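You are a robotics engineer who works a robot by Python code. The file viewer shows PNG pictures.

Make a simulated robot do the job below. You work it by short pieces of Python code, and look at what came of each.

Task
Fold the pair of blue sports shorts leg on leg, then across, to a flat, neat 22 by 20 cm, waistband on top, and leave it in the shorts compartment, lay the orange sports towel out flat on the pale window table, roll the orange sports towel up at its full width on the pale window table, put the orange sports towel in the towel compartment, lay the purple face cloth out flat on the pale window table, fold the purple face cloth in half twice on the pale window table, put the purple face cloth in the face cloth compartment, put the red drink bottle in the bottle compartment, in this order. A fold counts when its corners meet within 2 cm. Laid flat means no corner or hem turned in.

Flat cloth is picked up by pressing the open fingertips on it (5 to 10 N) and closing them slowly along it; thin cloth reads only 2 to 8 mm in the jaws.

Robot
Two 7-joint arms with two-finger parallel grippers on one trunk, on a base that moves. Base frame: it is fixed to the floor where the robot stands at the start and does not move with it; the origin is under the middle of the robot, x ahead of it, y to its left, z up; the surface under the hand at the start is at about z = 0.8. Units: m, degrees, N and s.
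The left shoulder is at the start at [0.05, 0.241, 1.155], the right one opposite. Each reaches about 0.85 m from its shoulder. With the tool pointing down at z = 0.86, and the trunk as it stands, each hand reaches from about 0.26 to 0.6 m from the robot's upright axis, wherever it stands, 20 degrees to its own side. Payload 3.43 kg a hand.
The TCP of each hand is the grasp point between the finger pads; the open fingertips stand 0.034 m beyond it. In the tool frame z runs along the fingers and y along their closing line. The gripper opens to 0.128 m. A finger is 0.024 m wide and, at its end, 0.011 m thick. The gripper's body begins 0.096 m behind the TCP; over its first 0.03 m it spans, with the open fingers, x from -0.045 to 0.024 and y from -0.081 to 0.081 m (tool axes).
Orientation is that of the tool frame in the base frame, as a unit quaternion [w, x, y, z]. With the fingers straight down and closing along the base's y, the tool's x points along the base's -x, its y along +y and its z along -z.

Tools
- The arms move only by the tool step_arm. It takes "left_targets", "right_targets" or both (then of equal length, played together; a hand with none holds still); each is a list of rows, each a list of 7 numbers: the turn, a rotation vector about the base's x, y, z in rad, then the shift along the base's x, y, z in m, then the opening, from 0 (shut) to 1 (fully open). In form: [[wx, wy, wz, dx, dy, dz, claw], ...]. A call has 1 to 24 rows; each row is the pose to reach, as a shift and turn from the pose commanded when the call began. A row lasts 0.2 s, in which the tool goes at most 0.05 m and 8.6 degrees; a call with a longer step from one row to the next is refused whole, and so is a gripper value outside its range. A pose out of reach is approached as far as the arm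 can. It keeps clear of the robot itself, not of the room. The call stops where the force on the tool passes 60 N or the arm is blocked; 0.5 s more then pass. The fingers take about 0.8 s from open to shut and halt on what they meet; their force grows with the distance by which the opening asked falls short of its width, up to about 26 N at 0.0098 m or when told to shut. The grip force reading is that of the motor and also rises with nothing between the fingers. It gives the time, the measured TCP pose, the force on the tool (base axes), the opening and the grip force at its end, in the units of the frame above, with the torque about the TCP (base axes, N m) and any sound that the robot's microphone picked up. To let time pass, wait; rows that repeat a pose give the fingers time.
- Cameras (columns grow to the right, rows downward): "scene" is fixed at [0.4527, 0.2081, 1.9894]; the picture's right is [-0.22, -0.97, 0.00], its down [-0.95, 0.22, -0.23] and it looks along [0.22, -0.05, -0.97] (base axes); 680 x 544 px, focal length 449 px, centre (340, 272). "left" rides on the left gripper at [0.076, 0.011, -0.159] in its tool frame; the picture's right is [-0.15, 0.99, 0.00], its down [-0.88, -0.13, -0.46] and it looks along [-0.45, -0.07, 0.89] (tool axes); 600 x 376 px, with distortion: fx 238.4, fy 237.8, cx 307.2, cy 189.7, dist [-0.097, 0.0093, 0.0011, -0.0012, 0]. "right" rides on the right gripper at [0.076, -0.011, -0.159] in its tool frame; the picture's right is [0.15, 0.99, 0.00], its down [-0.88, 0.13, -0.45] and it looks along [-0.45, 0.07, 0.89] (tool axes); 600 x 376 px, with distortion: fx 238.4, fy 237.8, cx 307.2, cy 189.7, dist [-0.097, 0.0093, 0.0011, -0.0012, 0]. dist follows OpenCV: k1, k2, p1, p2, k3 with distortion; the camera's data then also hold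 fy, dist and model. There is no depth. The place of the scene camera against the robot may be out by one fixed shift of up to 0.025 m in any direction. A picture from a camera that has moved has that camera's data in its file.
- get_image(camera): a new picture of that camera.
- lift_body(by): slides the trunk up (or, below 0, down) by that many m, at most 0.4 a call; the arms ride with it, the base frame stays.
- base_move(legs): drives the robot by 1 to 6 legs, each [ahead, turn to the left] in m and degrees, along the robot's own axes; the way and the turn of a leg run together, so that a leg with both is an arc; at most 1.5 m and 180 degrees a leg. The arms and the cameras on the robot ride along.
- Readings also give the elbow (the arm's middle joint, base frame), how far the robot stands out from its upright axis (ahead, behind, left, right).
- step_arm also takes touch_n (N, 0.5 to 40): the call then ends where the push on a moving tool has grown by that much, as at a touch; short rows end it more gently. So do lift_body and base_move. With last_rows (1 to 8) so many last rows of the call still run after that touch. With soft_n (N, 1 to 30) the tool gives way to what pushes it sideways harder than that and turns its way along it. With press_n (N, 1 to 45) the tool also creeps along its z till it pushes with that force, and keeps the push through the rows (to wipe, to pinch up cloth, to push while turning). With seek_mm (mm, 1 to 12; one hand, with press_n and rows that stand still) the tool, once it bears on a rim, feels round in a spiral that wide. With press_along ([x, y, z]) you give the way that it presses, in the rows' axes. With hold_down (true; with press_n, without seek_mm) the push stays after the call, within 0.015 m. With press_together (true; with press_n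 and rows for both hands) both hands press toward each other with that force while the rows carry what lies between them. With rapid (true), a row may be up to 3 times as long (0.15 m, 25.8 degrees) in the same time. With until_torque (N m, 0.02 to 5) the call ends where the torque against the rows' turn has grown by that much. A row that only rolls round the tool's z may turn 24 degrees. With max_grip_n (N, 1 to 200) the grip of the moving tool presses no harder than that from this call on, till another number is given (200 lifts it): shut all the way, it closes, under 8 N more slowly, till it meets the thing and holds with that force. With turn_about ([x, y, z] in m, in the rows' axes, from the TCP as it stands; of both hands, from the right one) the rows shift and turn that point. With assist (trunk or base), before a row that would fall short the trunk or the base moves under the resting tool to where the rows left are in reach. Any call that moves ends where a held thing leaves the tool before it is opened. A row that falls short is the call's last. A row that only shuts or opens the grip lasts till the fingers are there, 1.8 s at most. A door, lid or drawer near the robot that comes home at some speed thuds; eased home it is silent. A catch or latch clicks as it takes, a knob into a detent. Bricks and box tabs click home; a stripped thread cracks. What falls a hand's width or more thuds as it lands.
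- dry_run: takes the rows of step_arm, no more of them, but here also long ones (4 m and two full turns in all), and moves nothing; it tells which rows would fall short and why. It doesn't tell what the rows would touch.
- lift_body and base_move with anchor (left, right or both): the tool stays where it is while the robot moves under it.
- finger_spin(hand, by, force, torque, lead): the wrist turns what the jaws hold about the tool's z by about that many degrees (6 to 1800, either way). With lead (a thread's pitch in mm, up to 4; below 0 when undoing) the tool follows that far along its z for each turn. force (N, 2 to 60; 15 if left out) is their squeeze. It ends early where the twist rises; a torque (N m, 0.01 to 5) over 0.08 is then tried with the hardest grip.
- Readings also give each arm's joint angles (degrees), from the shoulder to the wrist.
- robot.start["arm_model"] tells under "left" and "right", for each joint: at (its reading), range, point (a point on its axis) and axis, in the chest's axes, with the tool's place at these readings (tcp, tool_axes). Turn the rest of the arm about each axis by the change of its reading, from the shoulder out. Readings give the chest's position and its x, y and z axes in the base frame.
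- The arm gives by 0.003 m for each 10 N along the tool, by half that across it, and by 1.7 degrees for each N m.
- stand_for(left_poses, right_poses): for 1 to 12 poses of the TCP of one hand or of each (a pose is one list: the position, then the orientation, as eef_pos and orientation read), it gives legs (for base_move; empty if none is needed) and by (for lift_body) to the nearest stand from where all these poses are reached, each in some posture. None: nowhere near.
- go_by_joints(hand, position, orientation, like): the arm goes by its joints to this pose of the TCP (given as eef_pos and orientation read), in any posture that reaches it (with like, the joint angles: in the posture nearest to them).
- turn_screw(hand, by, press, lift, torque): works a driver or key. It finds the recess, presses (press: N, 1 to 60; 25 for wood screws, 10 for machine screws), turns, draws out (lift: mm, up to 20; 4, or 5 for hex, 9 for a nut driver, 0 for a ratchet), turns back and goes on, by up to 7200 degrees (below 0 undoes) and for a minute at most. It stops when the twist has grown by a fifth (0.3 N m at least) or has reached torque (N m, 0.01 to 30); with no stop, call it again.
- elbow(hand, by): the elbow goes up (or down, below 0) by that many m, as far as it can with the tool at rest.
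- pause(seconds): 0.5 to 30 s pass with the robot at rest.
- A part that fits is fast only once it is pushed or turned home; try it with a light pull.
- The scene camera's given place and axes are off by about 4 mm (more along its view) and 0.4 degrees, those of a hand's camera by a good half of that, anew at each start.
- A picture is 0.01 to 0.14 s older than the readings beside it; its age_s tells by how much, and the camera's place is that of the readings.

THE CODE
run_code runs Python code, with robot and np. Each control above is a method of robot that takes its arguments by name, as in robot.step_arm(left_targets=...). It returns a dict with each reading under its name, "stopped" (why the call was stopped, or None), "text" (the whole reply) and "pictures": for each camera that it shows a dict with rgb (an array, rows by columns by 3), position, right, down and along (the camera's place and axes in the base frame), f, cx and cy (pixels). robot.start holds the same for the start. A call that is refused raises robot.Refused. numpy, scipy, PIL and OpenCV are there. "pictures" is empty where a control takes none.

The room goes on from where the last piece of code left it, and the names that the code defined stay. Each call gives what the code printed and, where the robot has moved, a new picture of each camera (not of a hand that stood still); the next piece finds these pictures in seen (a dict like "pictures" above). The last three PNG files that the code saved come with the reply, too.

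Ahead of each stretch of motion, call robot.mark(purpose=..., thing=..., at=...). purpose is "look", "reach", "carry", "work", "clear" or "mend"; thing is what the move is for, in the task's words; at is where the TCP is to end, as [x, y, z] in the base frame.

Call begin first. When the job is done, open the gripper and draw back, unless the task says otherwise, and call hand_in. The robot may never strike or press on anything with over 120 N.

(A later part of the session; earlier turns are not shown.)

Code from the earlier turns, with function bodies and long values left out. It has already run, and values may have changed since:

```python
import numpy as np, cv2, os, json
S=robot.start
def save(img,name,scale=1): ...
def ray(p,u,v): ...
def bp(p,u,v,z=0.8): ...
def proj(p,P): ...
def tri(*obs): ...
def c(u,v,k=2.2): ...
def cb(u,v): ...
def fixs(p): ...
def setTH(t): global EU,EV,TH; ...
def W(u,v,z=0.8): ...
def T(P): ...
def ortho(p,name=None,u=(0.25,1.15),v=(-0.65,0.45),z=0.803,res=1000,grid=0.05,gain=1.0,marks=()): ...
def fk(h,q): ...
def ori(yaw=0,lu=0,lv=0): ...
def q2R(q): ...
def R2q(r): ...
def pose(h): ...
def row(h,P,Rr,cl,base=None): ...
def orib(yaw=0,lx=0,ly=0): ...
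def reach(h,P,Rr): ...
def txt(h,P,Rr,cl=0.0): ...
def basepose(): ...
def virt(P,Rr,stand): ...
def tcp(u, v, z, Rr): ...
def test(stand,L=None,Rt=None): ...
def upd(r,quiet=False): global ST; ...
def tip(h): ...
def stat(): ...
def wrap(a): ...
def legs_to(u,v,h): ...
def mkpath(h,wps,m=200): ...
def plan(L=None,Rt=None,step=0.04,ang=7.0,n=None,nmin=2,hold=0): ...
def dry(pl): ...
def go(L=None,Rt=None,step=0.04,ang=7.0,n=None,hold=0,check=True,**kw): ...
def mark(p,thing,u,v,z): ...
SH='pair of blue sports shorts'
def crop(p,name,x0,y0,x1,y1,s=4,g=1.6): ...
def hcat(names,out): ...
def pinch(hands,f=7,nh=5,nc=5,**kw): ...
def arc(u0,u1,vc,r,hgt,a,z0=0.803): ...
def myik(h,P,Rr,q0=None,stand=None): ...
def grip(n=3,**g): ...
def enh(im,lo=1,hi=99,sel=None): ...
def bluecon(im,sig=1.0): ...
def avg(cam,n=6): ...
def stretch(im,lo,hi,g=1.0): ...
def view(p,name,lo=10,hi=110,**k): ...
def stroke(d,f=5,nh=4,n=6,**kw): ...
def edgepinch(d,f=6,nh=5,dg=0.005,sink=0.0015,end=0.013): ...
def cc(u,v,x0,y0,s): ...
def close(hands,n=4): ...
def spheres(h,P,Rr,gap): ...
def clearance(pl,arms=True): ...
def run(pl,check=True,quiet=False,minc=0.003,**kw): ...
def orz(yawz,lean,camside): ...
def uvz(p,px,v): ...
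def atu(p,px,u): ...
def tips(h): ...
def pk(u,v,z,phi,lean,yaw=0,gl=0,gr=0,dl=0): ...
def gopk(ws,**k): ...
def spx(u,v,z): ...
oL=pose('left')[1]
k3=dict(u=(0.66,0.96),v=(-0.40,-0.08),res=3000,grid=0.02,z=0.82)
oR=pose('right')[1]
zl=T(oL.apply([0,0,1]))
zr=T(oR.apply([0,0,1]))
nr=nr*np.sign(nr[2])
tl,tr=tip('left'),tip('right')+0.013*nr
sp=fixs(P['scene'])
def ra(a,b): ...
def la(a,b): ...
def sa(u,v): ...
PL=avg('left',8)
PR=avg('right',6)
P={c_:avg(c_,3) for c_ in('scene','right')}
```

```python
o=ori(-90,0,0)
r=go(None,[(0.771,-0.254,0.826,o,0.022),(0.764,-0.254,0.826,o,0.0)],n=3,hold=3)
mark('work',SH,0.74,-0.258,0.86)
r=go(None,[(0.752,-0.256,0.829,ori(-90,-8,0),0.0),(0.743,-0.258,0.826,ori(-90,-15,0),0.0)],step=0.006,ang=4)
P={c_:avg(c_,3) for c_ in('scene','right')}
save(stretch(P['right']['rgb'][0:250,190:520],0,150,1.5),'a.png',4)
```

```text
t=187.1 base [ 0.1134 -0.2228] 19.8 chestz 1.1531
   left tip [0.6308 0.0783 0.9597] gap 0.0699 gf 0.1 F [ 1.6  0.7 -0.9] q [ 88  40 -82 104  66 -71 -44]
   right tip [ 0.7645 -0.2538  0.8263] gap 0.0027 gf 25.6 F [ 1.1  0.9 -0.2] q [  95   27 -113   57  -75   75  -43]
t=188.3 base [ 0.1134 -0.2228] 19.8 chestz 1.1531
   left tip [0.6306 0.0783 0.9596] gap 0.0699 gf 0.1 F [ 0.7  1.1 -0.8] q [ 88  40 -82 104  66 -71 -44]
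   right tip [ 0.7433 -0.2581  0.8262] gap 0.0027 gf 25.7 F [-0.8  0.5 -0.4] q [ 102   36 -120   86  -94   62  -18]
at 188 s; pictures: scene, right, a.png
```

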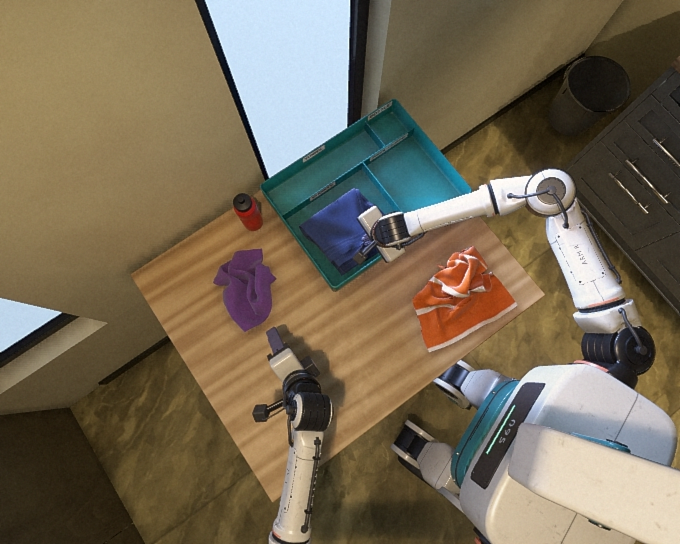

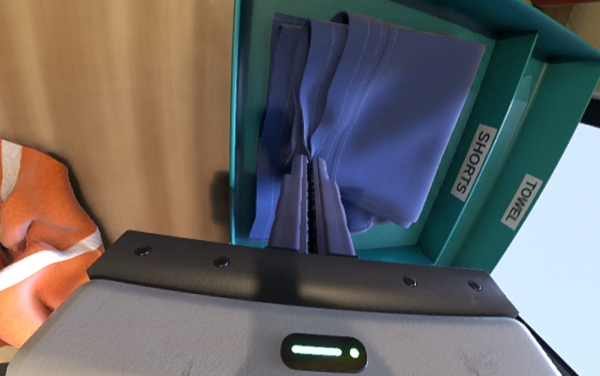

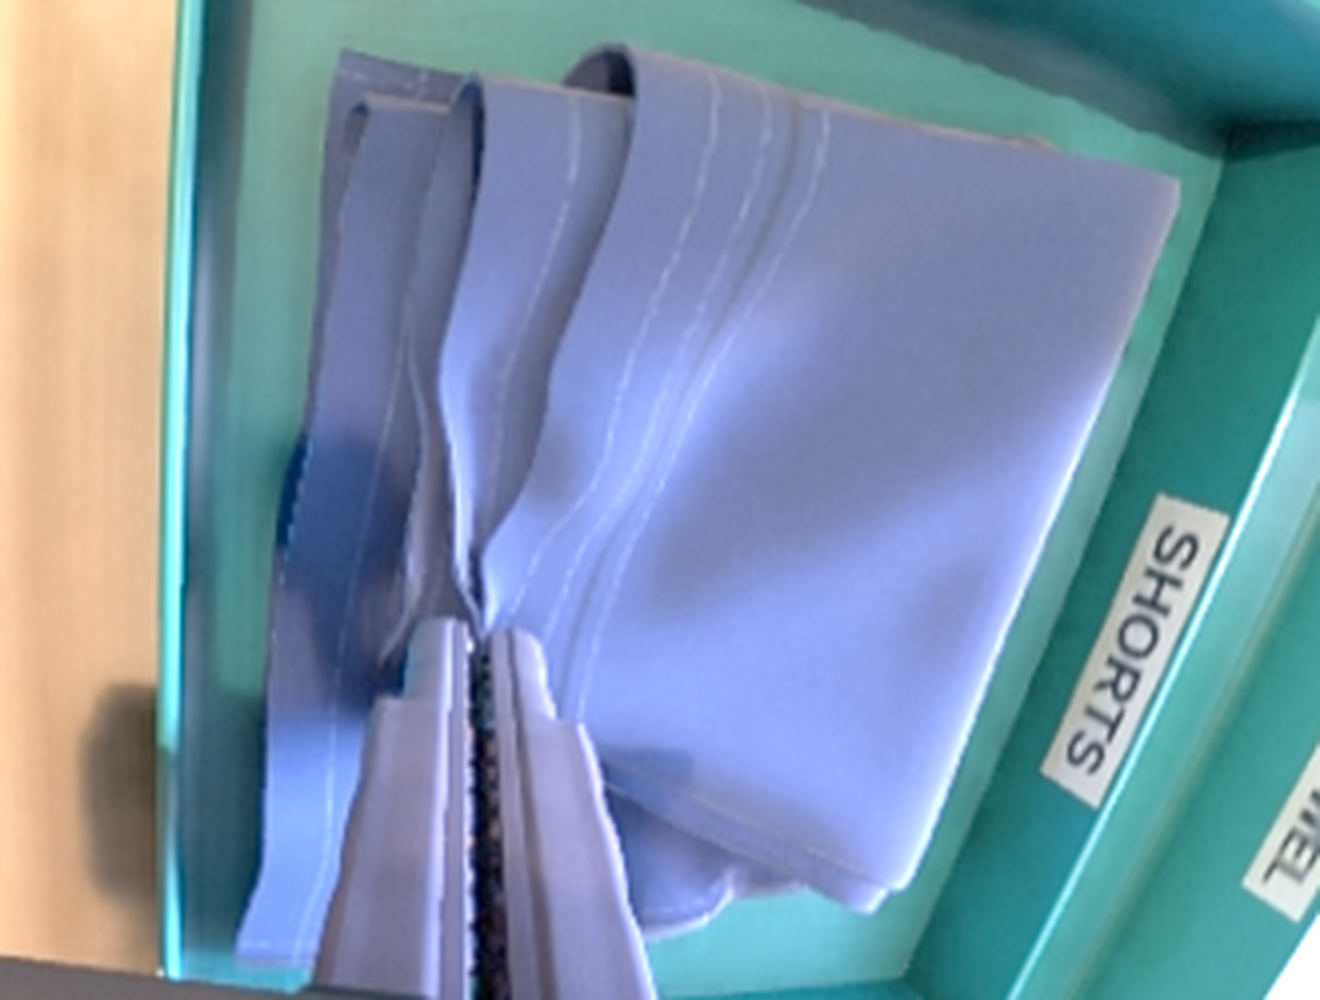

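```python
mark('clear',SH,0.73,-0.33,0.95)
r=go(None,[(0.742,-0.258,0.829,None,0.022),(0.733,-0.26,0.865,None,None),(0.725,-0.30,0.90,ori(-45,-12,-5),None),(0.72,-0.335,0.90,ori(0,-10,-8),0.035)],step=0.02)
P={c_:avg(c_,3) for c_ in('scene','right')}
save(stretch(P['right']['rgb'][60:250,230:520],0,150,1.5),'a.png',4.5)
view(P['scene'],'b.png',15,160,**k3)
```

```text
t=191.9 base [ 0.1134 -0.2228] 19.8 chestz 1.1546
   left tip [0.6307 0.0781 0.9598] gap 0.0699 gf 0.0 F [ 1.5  0.9 -0.5] q [ 87  40 -82 104  65 -71 -44]
   right tip [ 0.7199 -0.3354  0.8998] gap 0.0348 gf 0.1 F [-0.2  0.8  0.5] q [ 110   57 -115   96  -84   68 -123]
at 192 s; pictures: scene, right, a.png, b.png
```

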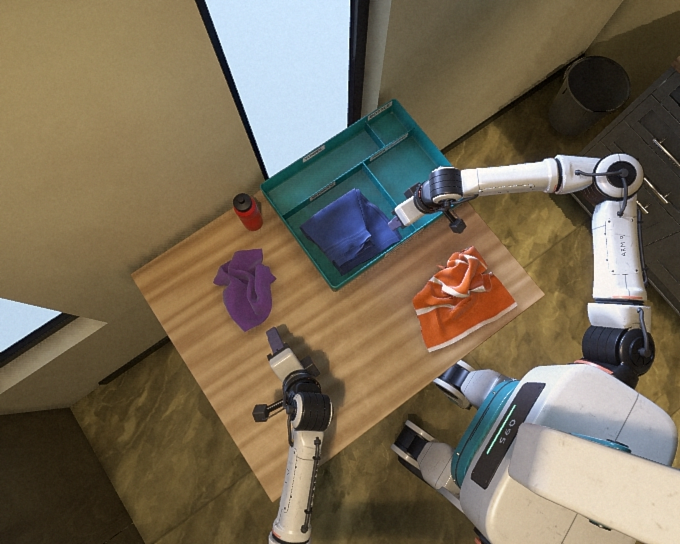

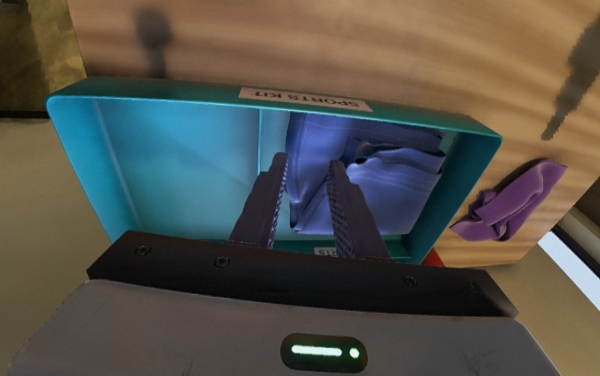

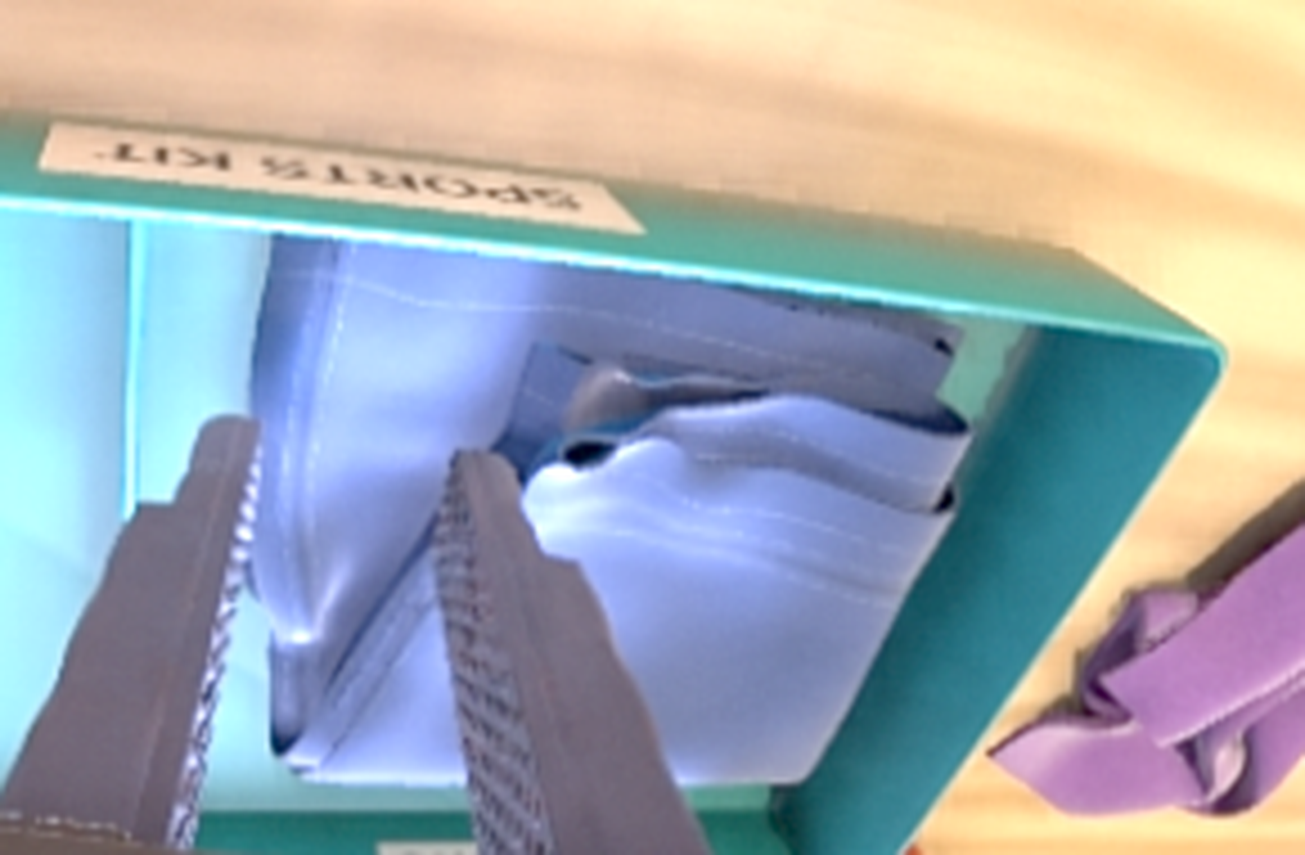

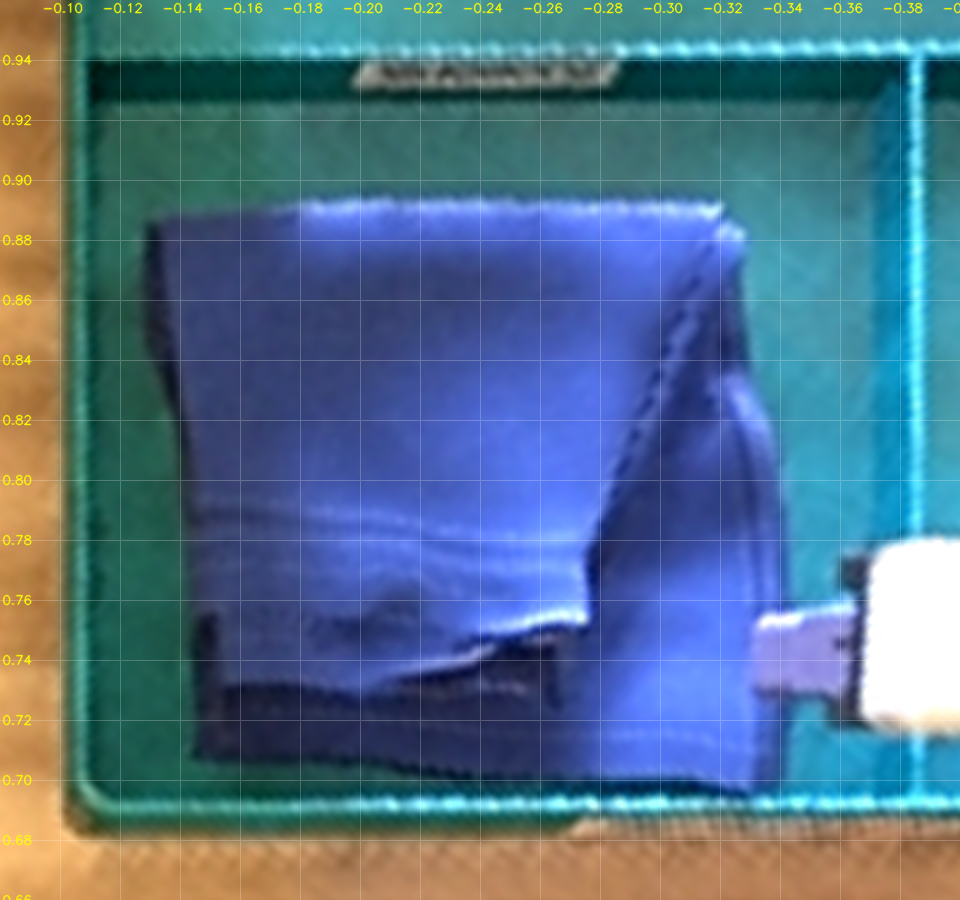

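```python
CAM={}
for h in('left','right'):
    p0=np.array(S[h+'_eef_pos']);r0=q2R(S[h+'_orientation']);pp=S['pictures'][h]
    CAM[h]=dict(position=r0.inv().apply(pp['position']-p0),**{k:r0.inv().apply(pp[k]) for k in('right','down','along')})
def camat(h,u,v,z,o):
    p=dict(S['pictures'][h]);p['position']=tcp(u,v,z,o)+o.apply(CAM[h]['position'])
    for k in('right','down','along'): p[k]=o.apply(CAM[h][k])
    return p
pc=camat('right',0.6899,-0.3697,0.9499,orz(25,35,1))
for n,px,z in(('bump',(170,660),0.808),('bump end',(175,690),0.808),('bottom hem mid',(250,390),0.807),('top hem',(250,480),0.815),('seam',(150,765),0.825),('sil',(95,845),0.822),('notch bottom',(410,1005),0.807)):
    print(n,T(bp(pc,*cc(*px,265,0,7),z)))
```

```text
bump [ 0.7262 -0.3032  0.808 ]
bump end [ 0.7303 -0.3074  0.808 ]
bottom hem mid [ 0.7151 -0.2526  0.807 ]
top hem [ 0.7194 -0.2681  0.815 ]
seam [ 0.7225 -0.3241  0.825 ]
sil [ 0.7216 -0.342   0.822 ]
notch bottom [ 0.8281 -0.3376  0.807 ]
at 192 s; pictures: none, as the robot has not moved
```

```python
o=ori(0,0,0)
mark('mend',SH,0.732,-0.327,0.848)
r=go(None,[(0.73,-0.328,0.86,o,0.04),(0.732,-0.327,0.8135,o,None)],step=0.025)
r=go(None,[(0.732,-0.326,0.8135,o,0.025),(0.732,-0.325,0.8135,o,0.0)],n=3,hold=3)
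r=go(None,[(0.736,-0.318,0.835,o,0.0),(0.745,-0.303,0.852,ori(0,0,5),0.0)],step=0.01)
P={c_:avg(c_,3) for c_ in('scene','right')}
save(stretch(P['right']['rgb'][70:250,190:450],0,150,1.5),'a.png',5)
```

```text
t=193.1 base [ 0.1134 -0.2228] 19.8 chestz 1.1536
   left tip [0.6307 0.0782 0.9606] gap 0.0699 gf 0.0 F [0.8 1.8 0.6] q [ 88  40 -82 104  66 -71 -44]
   right tip [ 0.7317 -0.3271  0.8142] gap 0.0399 gf 0.0 F [-0.2  0.9  0.9] q [  99   41 -118   75  -77   71 -130]
t=200.1 base [ 0.1134 -0.2228] 19.8 chestz 1.1536
   left tip [0.6305 0.0783 0.9598] gap 0.0699 gf 0.0 F [0.5 1.5 1.1] q [ 88  40 -82 104  65 -71 -44]
   right tip [ 0.7325 -0.3242  0.8141] gap 0.0072 gf 13.0 F [-0.8 -0.8  2.9] q [  98   41 -118   75  -77   70 -130]
t=201.7 base [ 0.1134 -0.2229] 19.8 chestz 1.1536
   left tip [0.6307 0.0781 0.9598] gap 0.0699 gf 0.1 F [0.3 1.4 1. ] q [ 88  40 -82 104  65 -71 -44]
   right tip [ 0.744  -0.3032  0.8505] gap 0.0063 gf 11.6 F [ 0.1 -0.1 -0.4] q [ 101   33 -117   68  -76   78 -129]
at 202 s; pictures: scene, right, a.png
```

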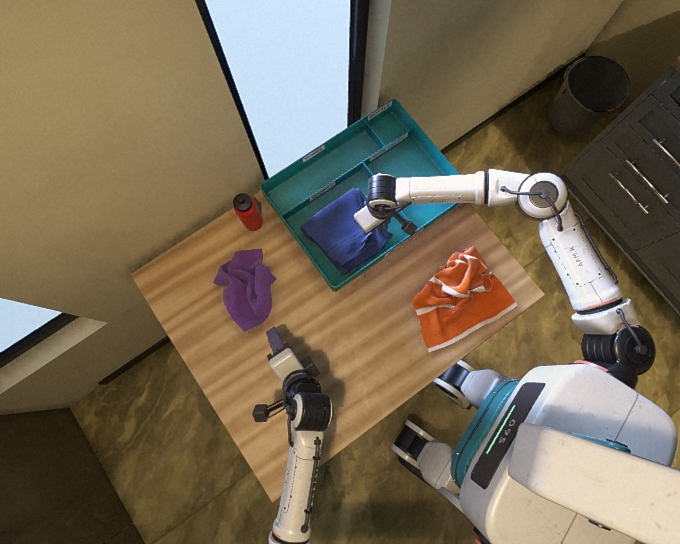

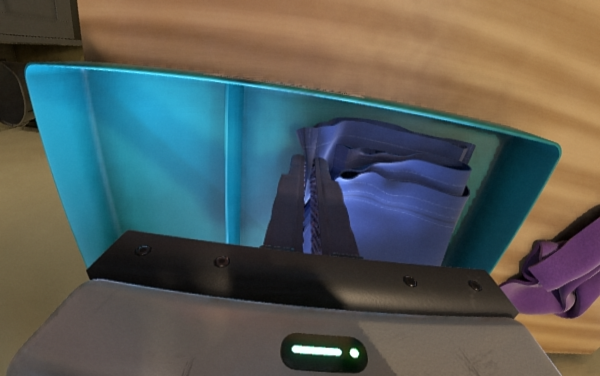

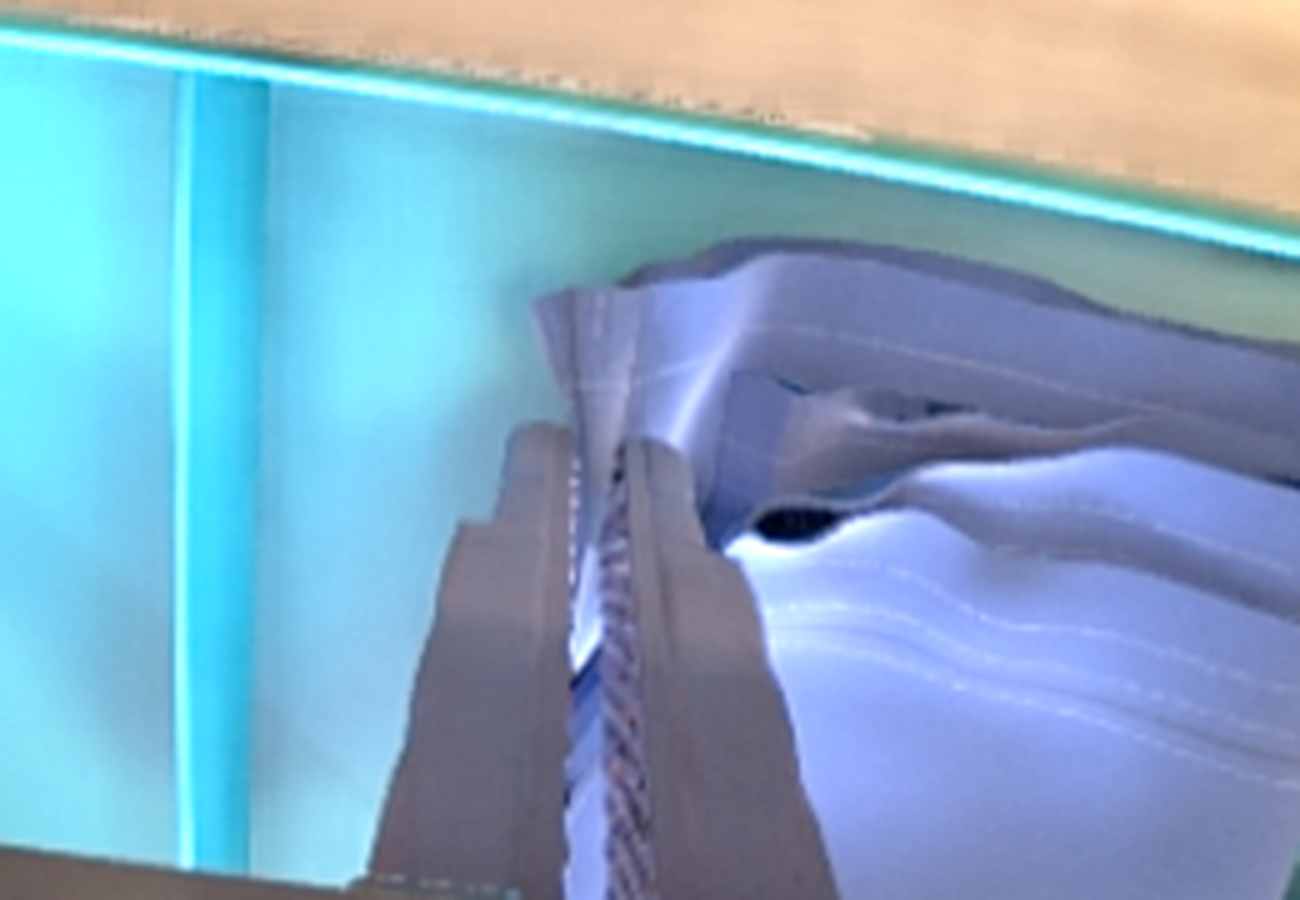

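```python
mark('look',SH,0.60,-0.24,0.91)
Lp=[(0.62,-0.08,0.94,orz(-12,52,1),0.1),(0.625,-0.265,0.905,orz(-12,66,1),0.1)]
Rp=[(0.748,-0.30,0.865,ori(0,2,0),0.0),(0.755,-0.295,0.885,ori(0,4,-6),0.0)]
pl_=plan(Lp,Rp);print(dry(pl_),clearance(pl_))
r=run(pl_)
P={c_:avg(c_,4) for c_ in('left','right')}
save(stretch(P['right']['rgb'][70:250,190:450],0,150,1.5),'a.png',5)
save(stretch(P['left']['rgb'][70:260,220:420],0,130,1.7),'b.png',6)
```

```text
every row is in reach (0.092, 8, (0, 2))
t=204.0 base [ 0.1134 -0.2228] 19.8 chestz 1.1541
   left tip [ 0.6253 -0.2656  0.905 ] gap 0.0987 gf 0.1 F [2.3 0.5 0.4] q [ 65  -2 -97 103   0 -76  -6]
   right tip [ 0.7559 -0.2952  0.8851] gap 0.0063 gf 11.1 F [-0.9  0.1 -0.6] q [ 100   37 -111   62  -68   80 -139]
at 204 s; pictures: scene, right, left, a.png, b.png
```

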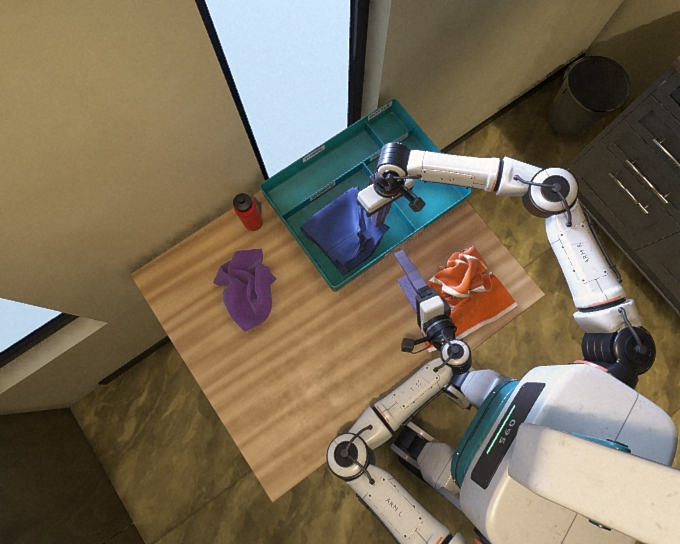

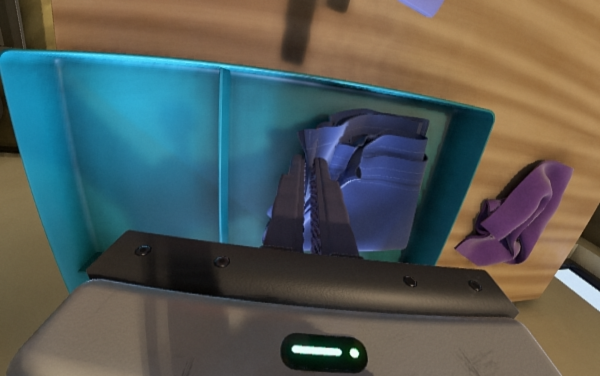

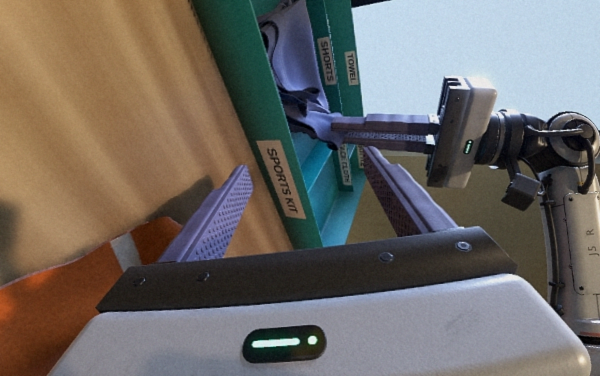

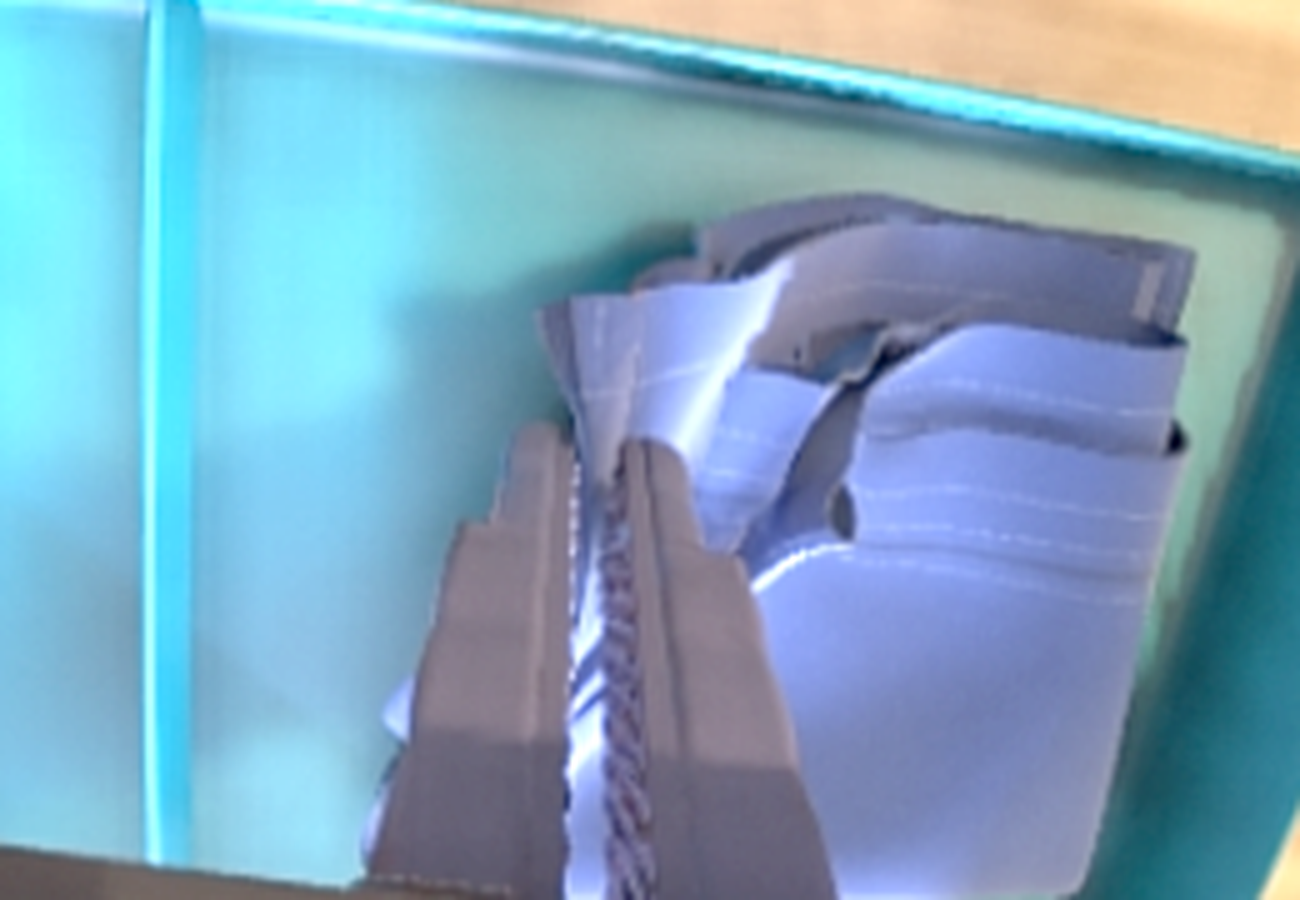

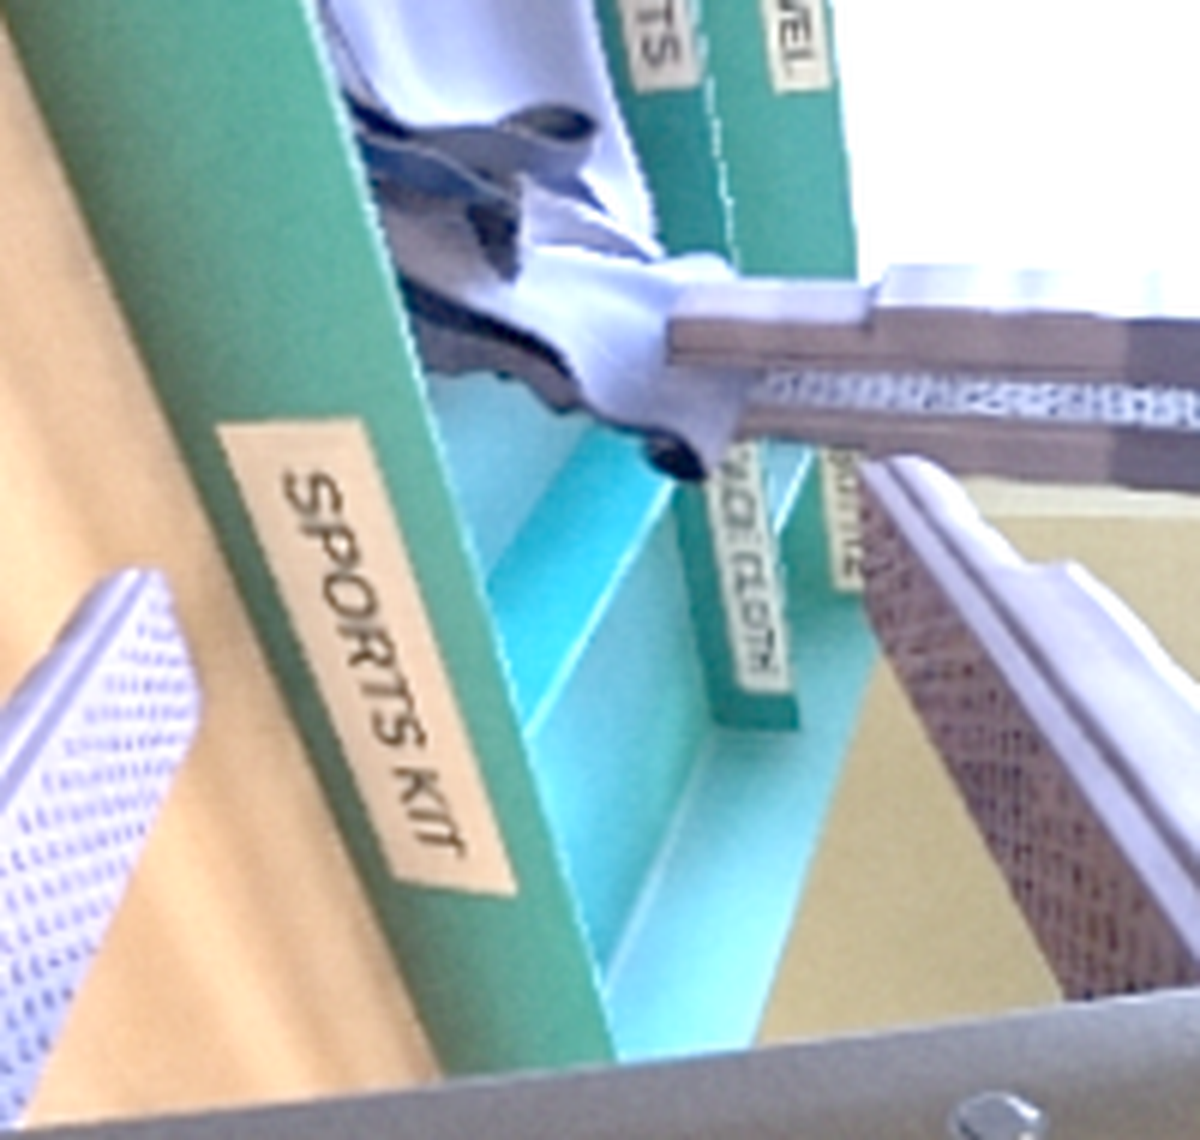

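```python
mark('mend',SH,0.745,-0.325,0.895)
r=go(None,[(0.748,-0.318,0.862,ori(0,0,-14),0.0)],step=0.01)
r=go(None,[(0.748,-0.32,0.864,None,0.035)],n=1,hold=1)
r=go([(0.60,-0.20,0.93,orz(-12,55,1),None)],[(0.745,-0.335,0.905,ori(0,2,-12),None)],step=0.025)
P={c_:avg(c_,3) for c_ in('scene','left','right')}
save(stretch(P['right']['rgb'][70:250,230:490],0,150,1.5),'a.png',5)
view(P['scene'],'b.png',15,160,**k3)
```

```text
t=205.3 base [ 0.1134 -0.2228] 19.8 chestz 1.1541
   left tip [ 0.6252 -0.2655  0.9051] gap 0.0987 gf 0.1 F [2.2 0.2 0.1] q [ 65  -2 -97 103   0 -76  -6]
   right tip [ 0.7473 -0.3176  0.8618] gap 0.0060 gf 10.1 F [-1.   0.9  1. ] q [  98   50 -110   75  -70   69 -140]
t=206.0 base [ 0.1134 -0.2228] 19.8 chestz 1.1541
   left tip [ 0.6252 -0.2656  0.905 ] gap 0.0987 gf 0.1 F [2.2 0.3 0.1] q [ 65  -2 -97 103   0 -76  -6]
   right tip [ 0.7489 -0.3197  0.8641] gap 0.0351 gf 0.1 F [-1.2  1.   1.1] q [  99   50 -110   74  -70   70 -140]
t=207.5 base [ 0.1134 -0.2228] 19.8 chestz 1.1541
   left tip [ 0.6    -0.1995  0.93  ] gap 0.0987 gf 0.1 F [ 2.2  1.2 -0.3] q [ 71   8 -88 116  19 -81 -15]
   right tip [ 0.7443 -0.335   0.906 ] gap 0.0351 gf 0.1 F [-0.5  0.1 -0.3] q [ 103   50 -108   73  -69   78 -141]
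at 207 s; pictures: scene, right, left, a.png, b.png
```

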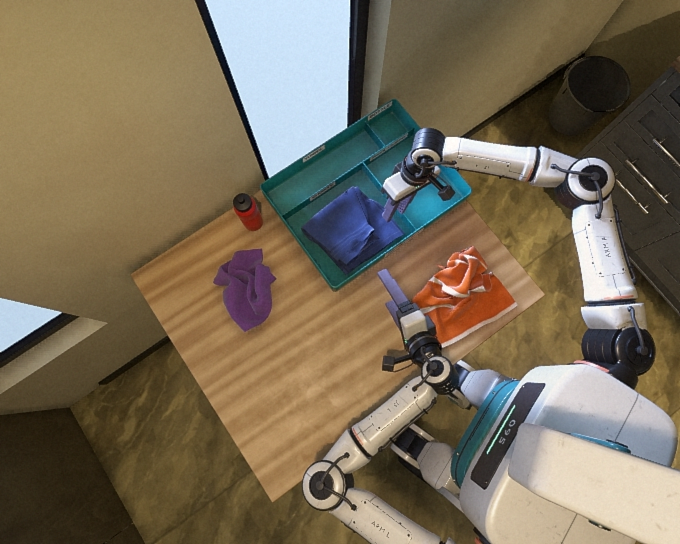

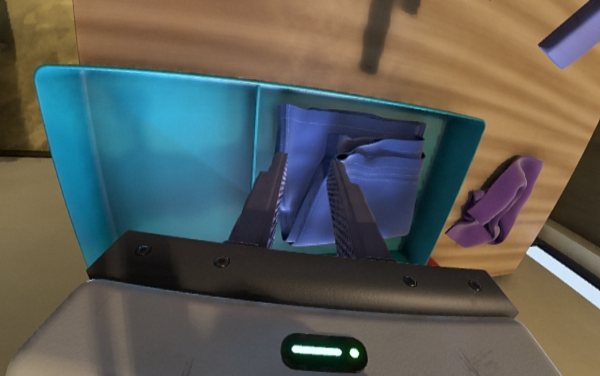

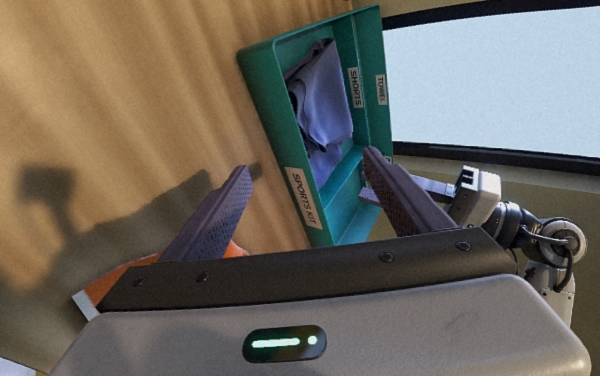

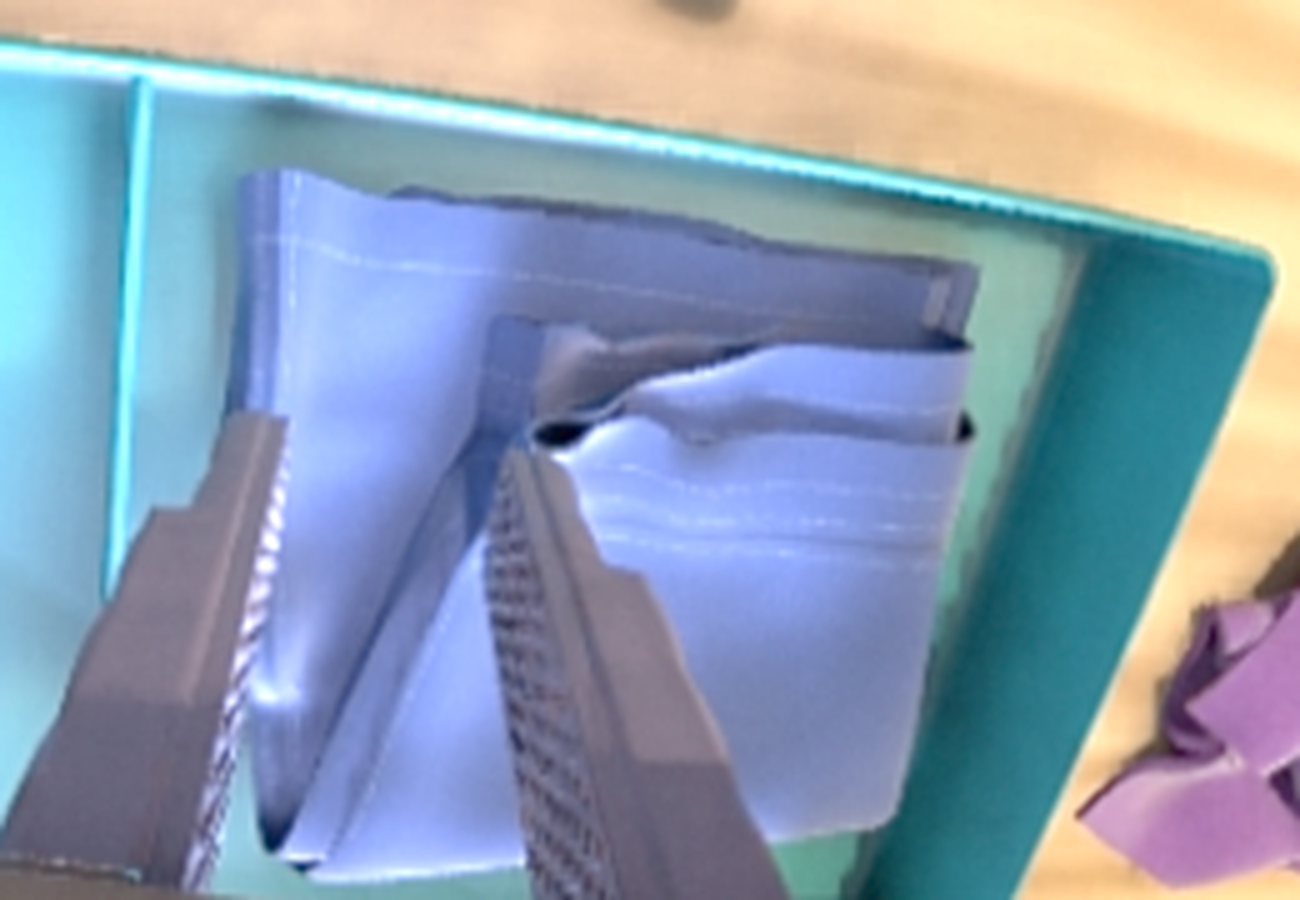

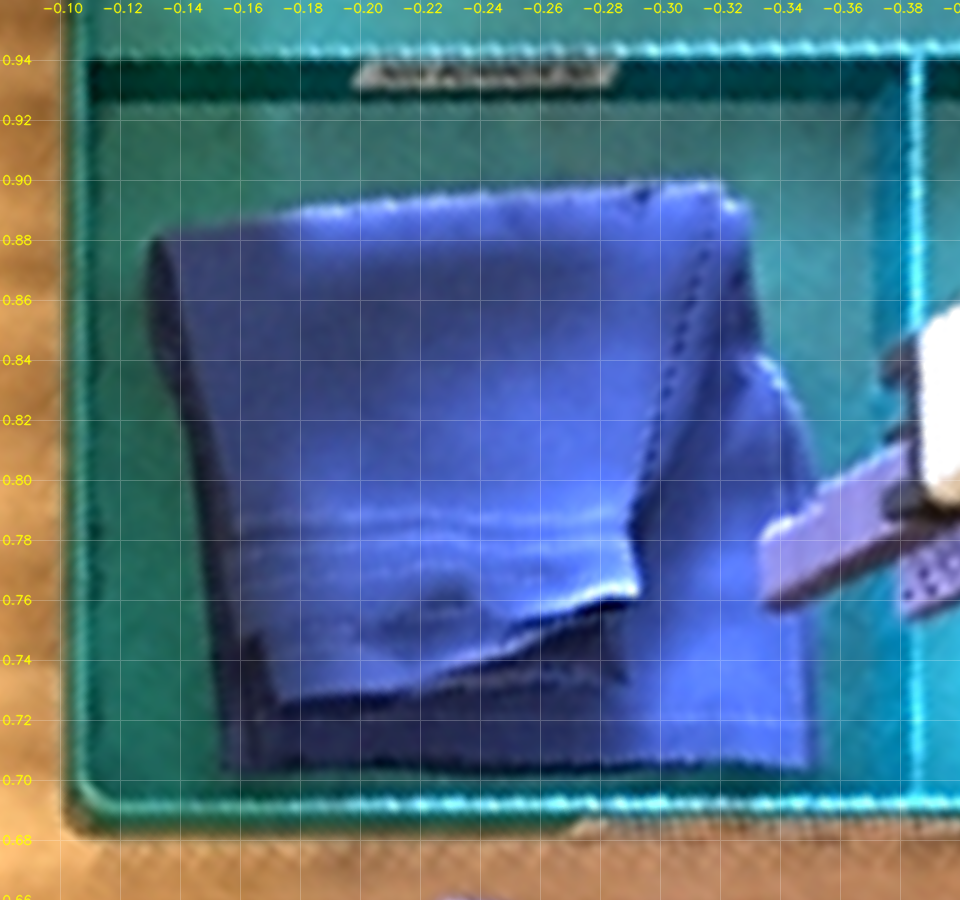

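```python
PR=avg('right',10)
save(stretch(PR['rgb'][90:170,260:350],0,170,1.3),'a.png',13)
print(T(PR['position']))
```

```text
[ 0.6746 -0.3861  1.0951]
at 207 s; pictures: a.png
```

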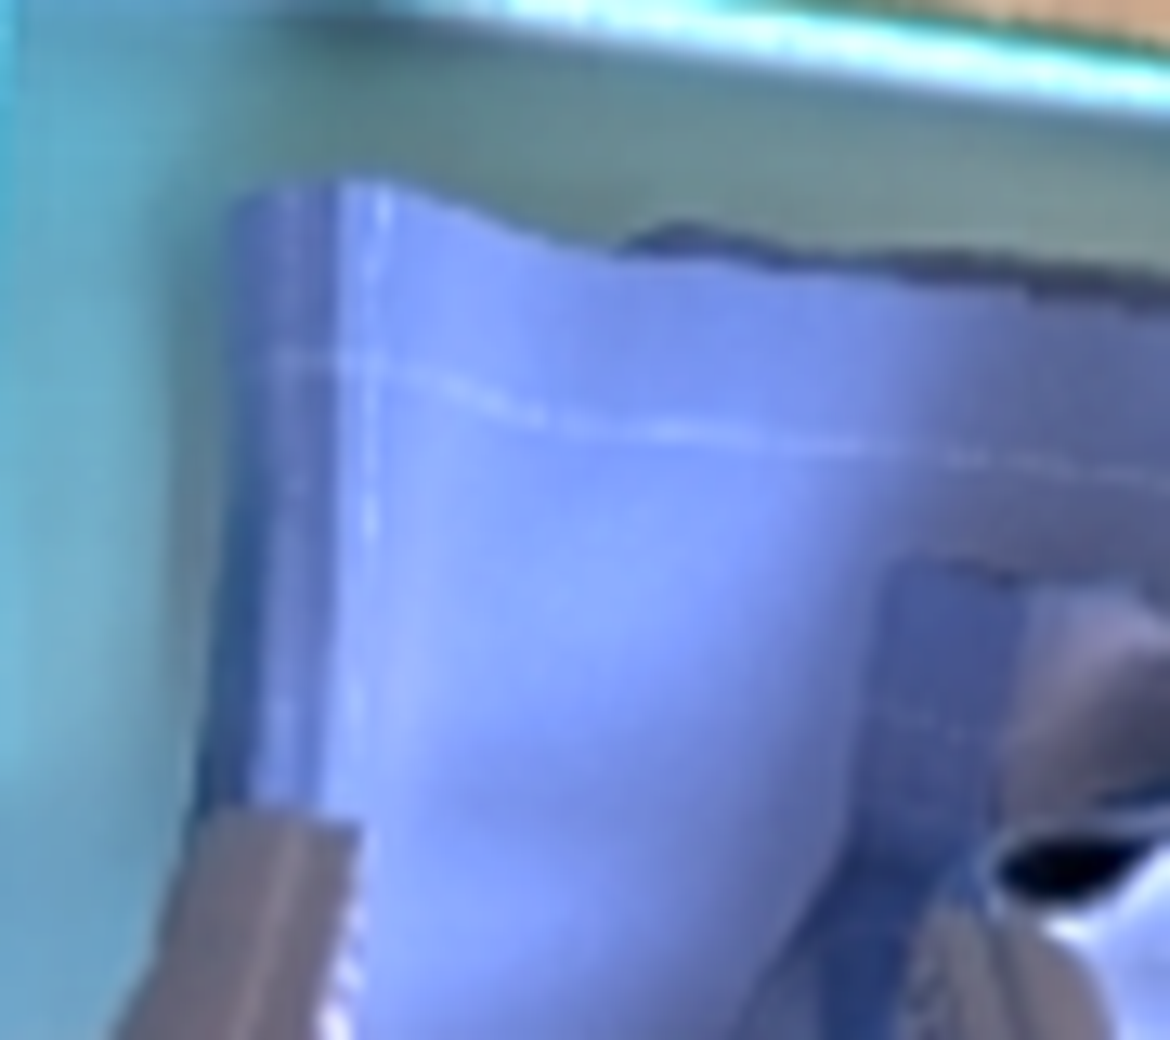

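```python
stat()
ps=avg('scene',6)
p=fixs(ps)
view(p,'sc_all.png',0,255,u=(0.25,1.1),v=(-0.65,0.4),z=0.81,res=0.001,grid=0.05)
```

```text
t=207.5 base [ 0.1134 -0.2228] 19.8 chestz 1.1541
   left tip [ 0.6    -0.1995  0.93  ] gap 0.0987 gf 0.1 F [ 2.2  1.2 -0.3] q [ 71   8 -88 116  19 -81 -15]
   right tip [ 0.7443 -0.335   0.906 ] gap 0.0351 gf 0.1 F [-0.5  0.1 -0.3] q [ 103   50 -108   73  -69   78 -141]
at 207 s; pictures: none, as the robot has not moved
```

```python
view(p,'sc_all.png',0,255,u=(0.25,1.1),v=(-0.65,0.4),z=0.81,res=1000,grid=0.05)
from PIL import Image
Image.fromarray(np.clip(ps['rgb'],0,255).astype('uint8')).resize((1360,1088),Image.LANCZOS).save('sc_raw.png')
```

```text
at 207 s; pictures: sc_all.png, sc_raw.png
```

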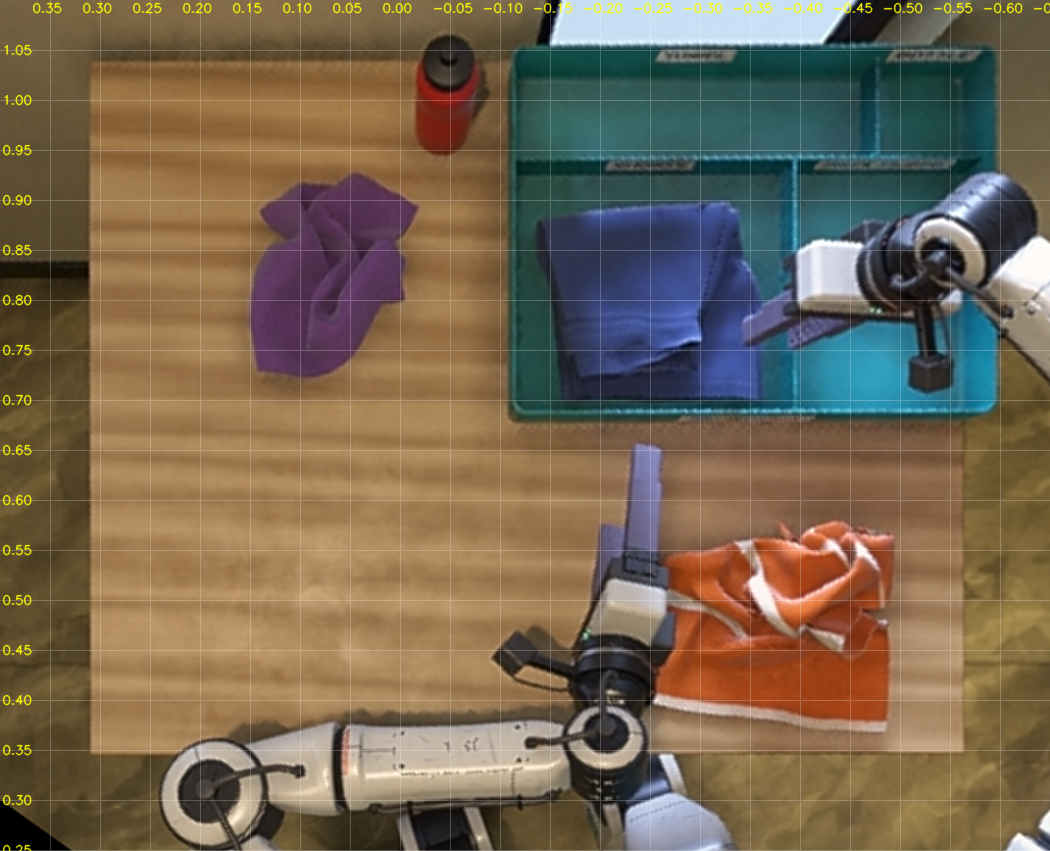

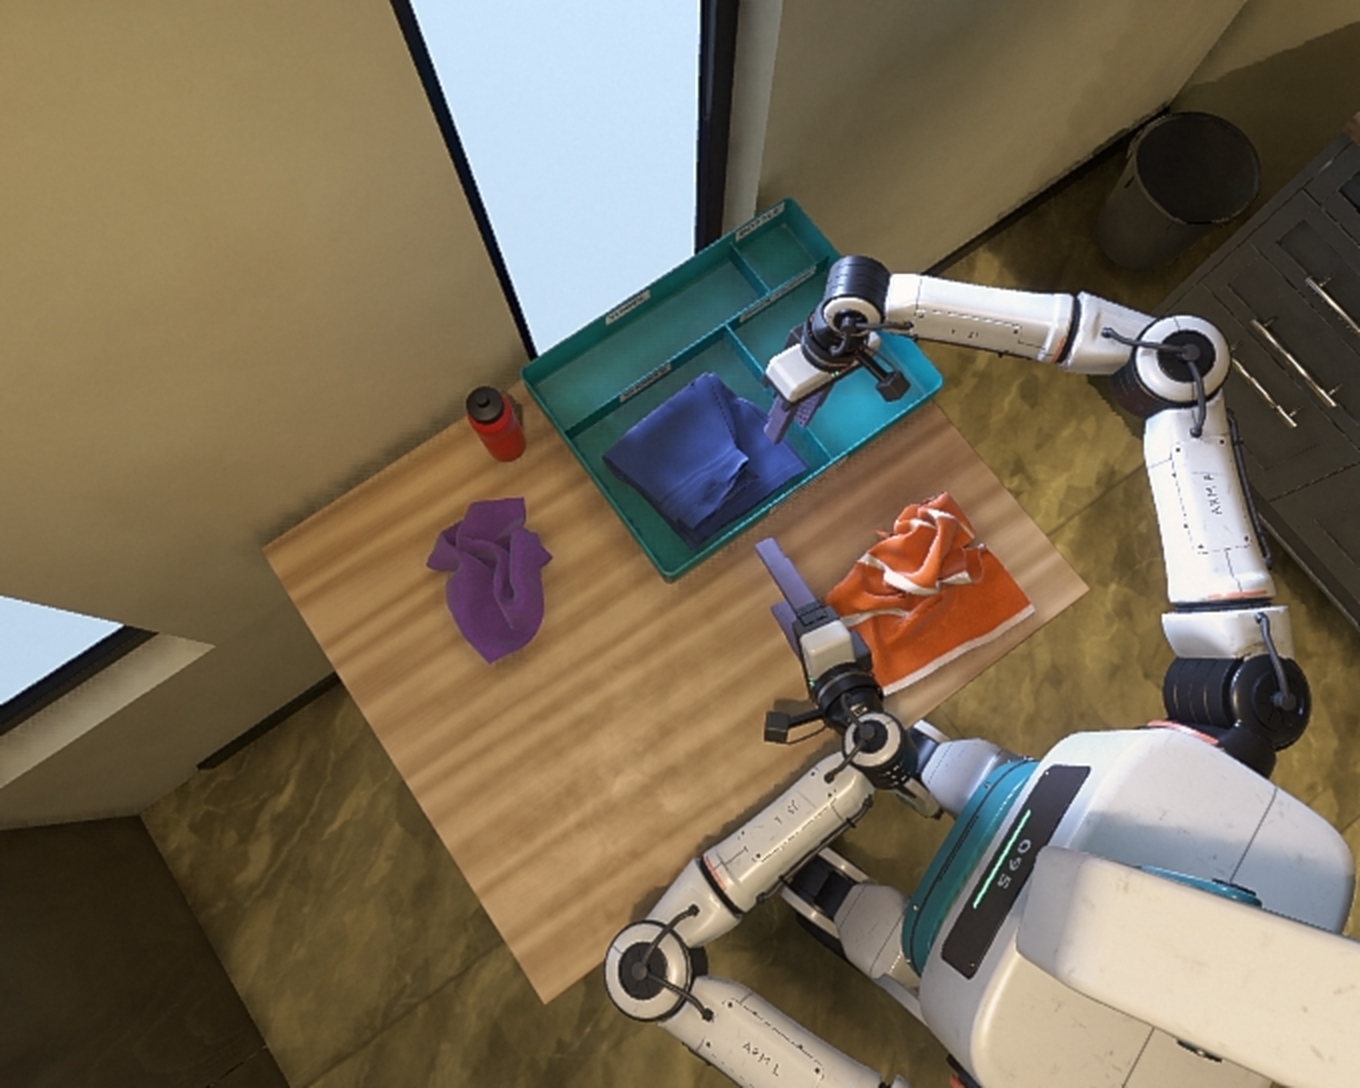

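```python
view(ps,'sc_sh.png',10,170,u=(0.66,0.95),v=(-0.41,-0.09),z=0.82,res=3000,grid=0.02)
pr=avg('right',6);pl_=avg('left',6)
crop(pr,'r.png',0,0,600,376,2,1.3)
crop(pl_,'l.png',0,0,600,376,2,1.3)
```

```text
at 207 s; pictures: sc_sh.png, r.png, l.png
```

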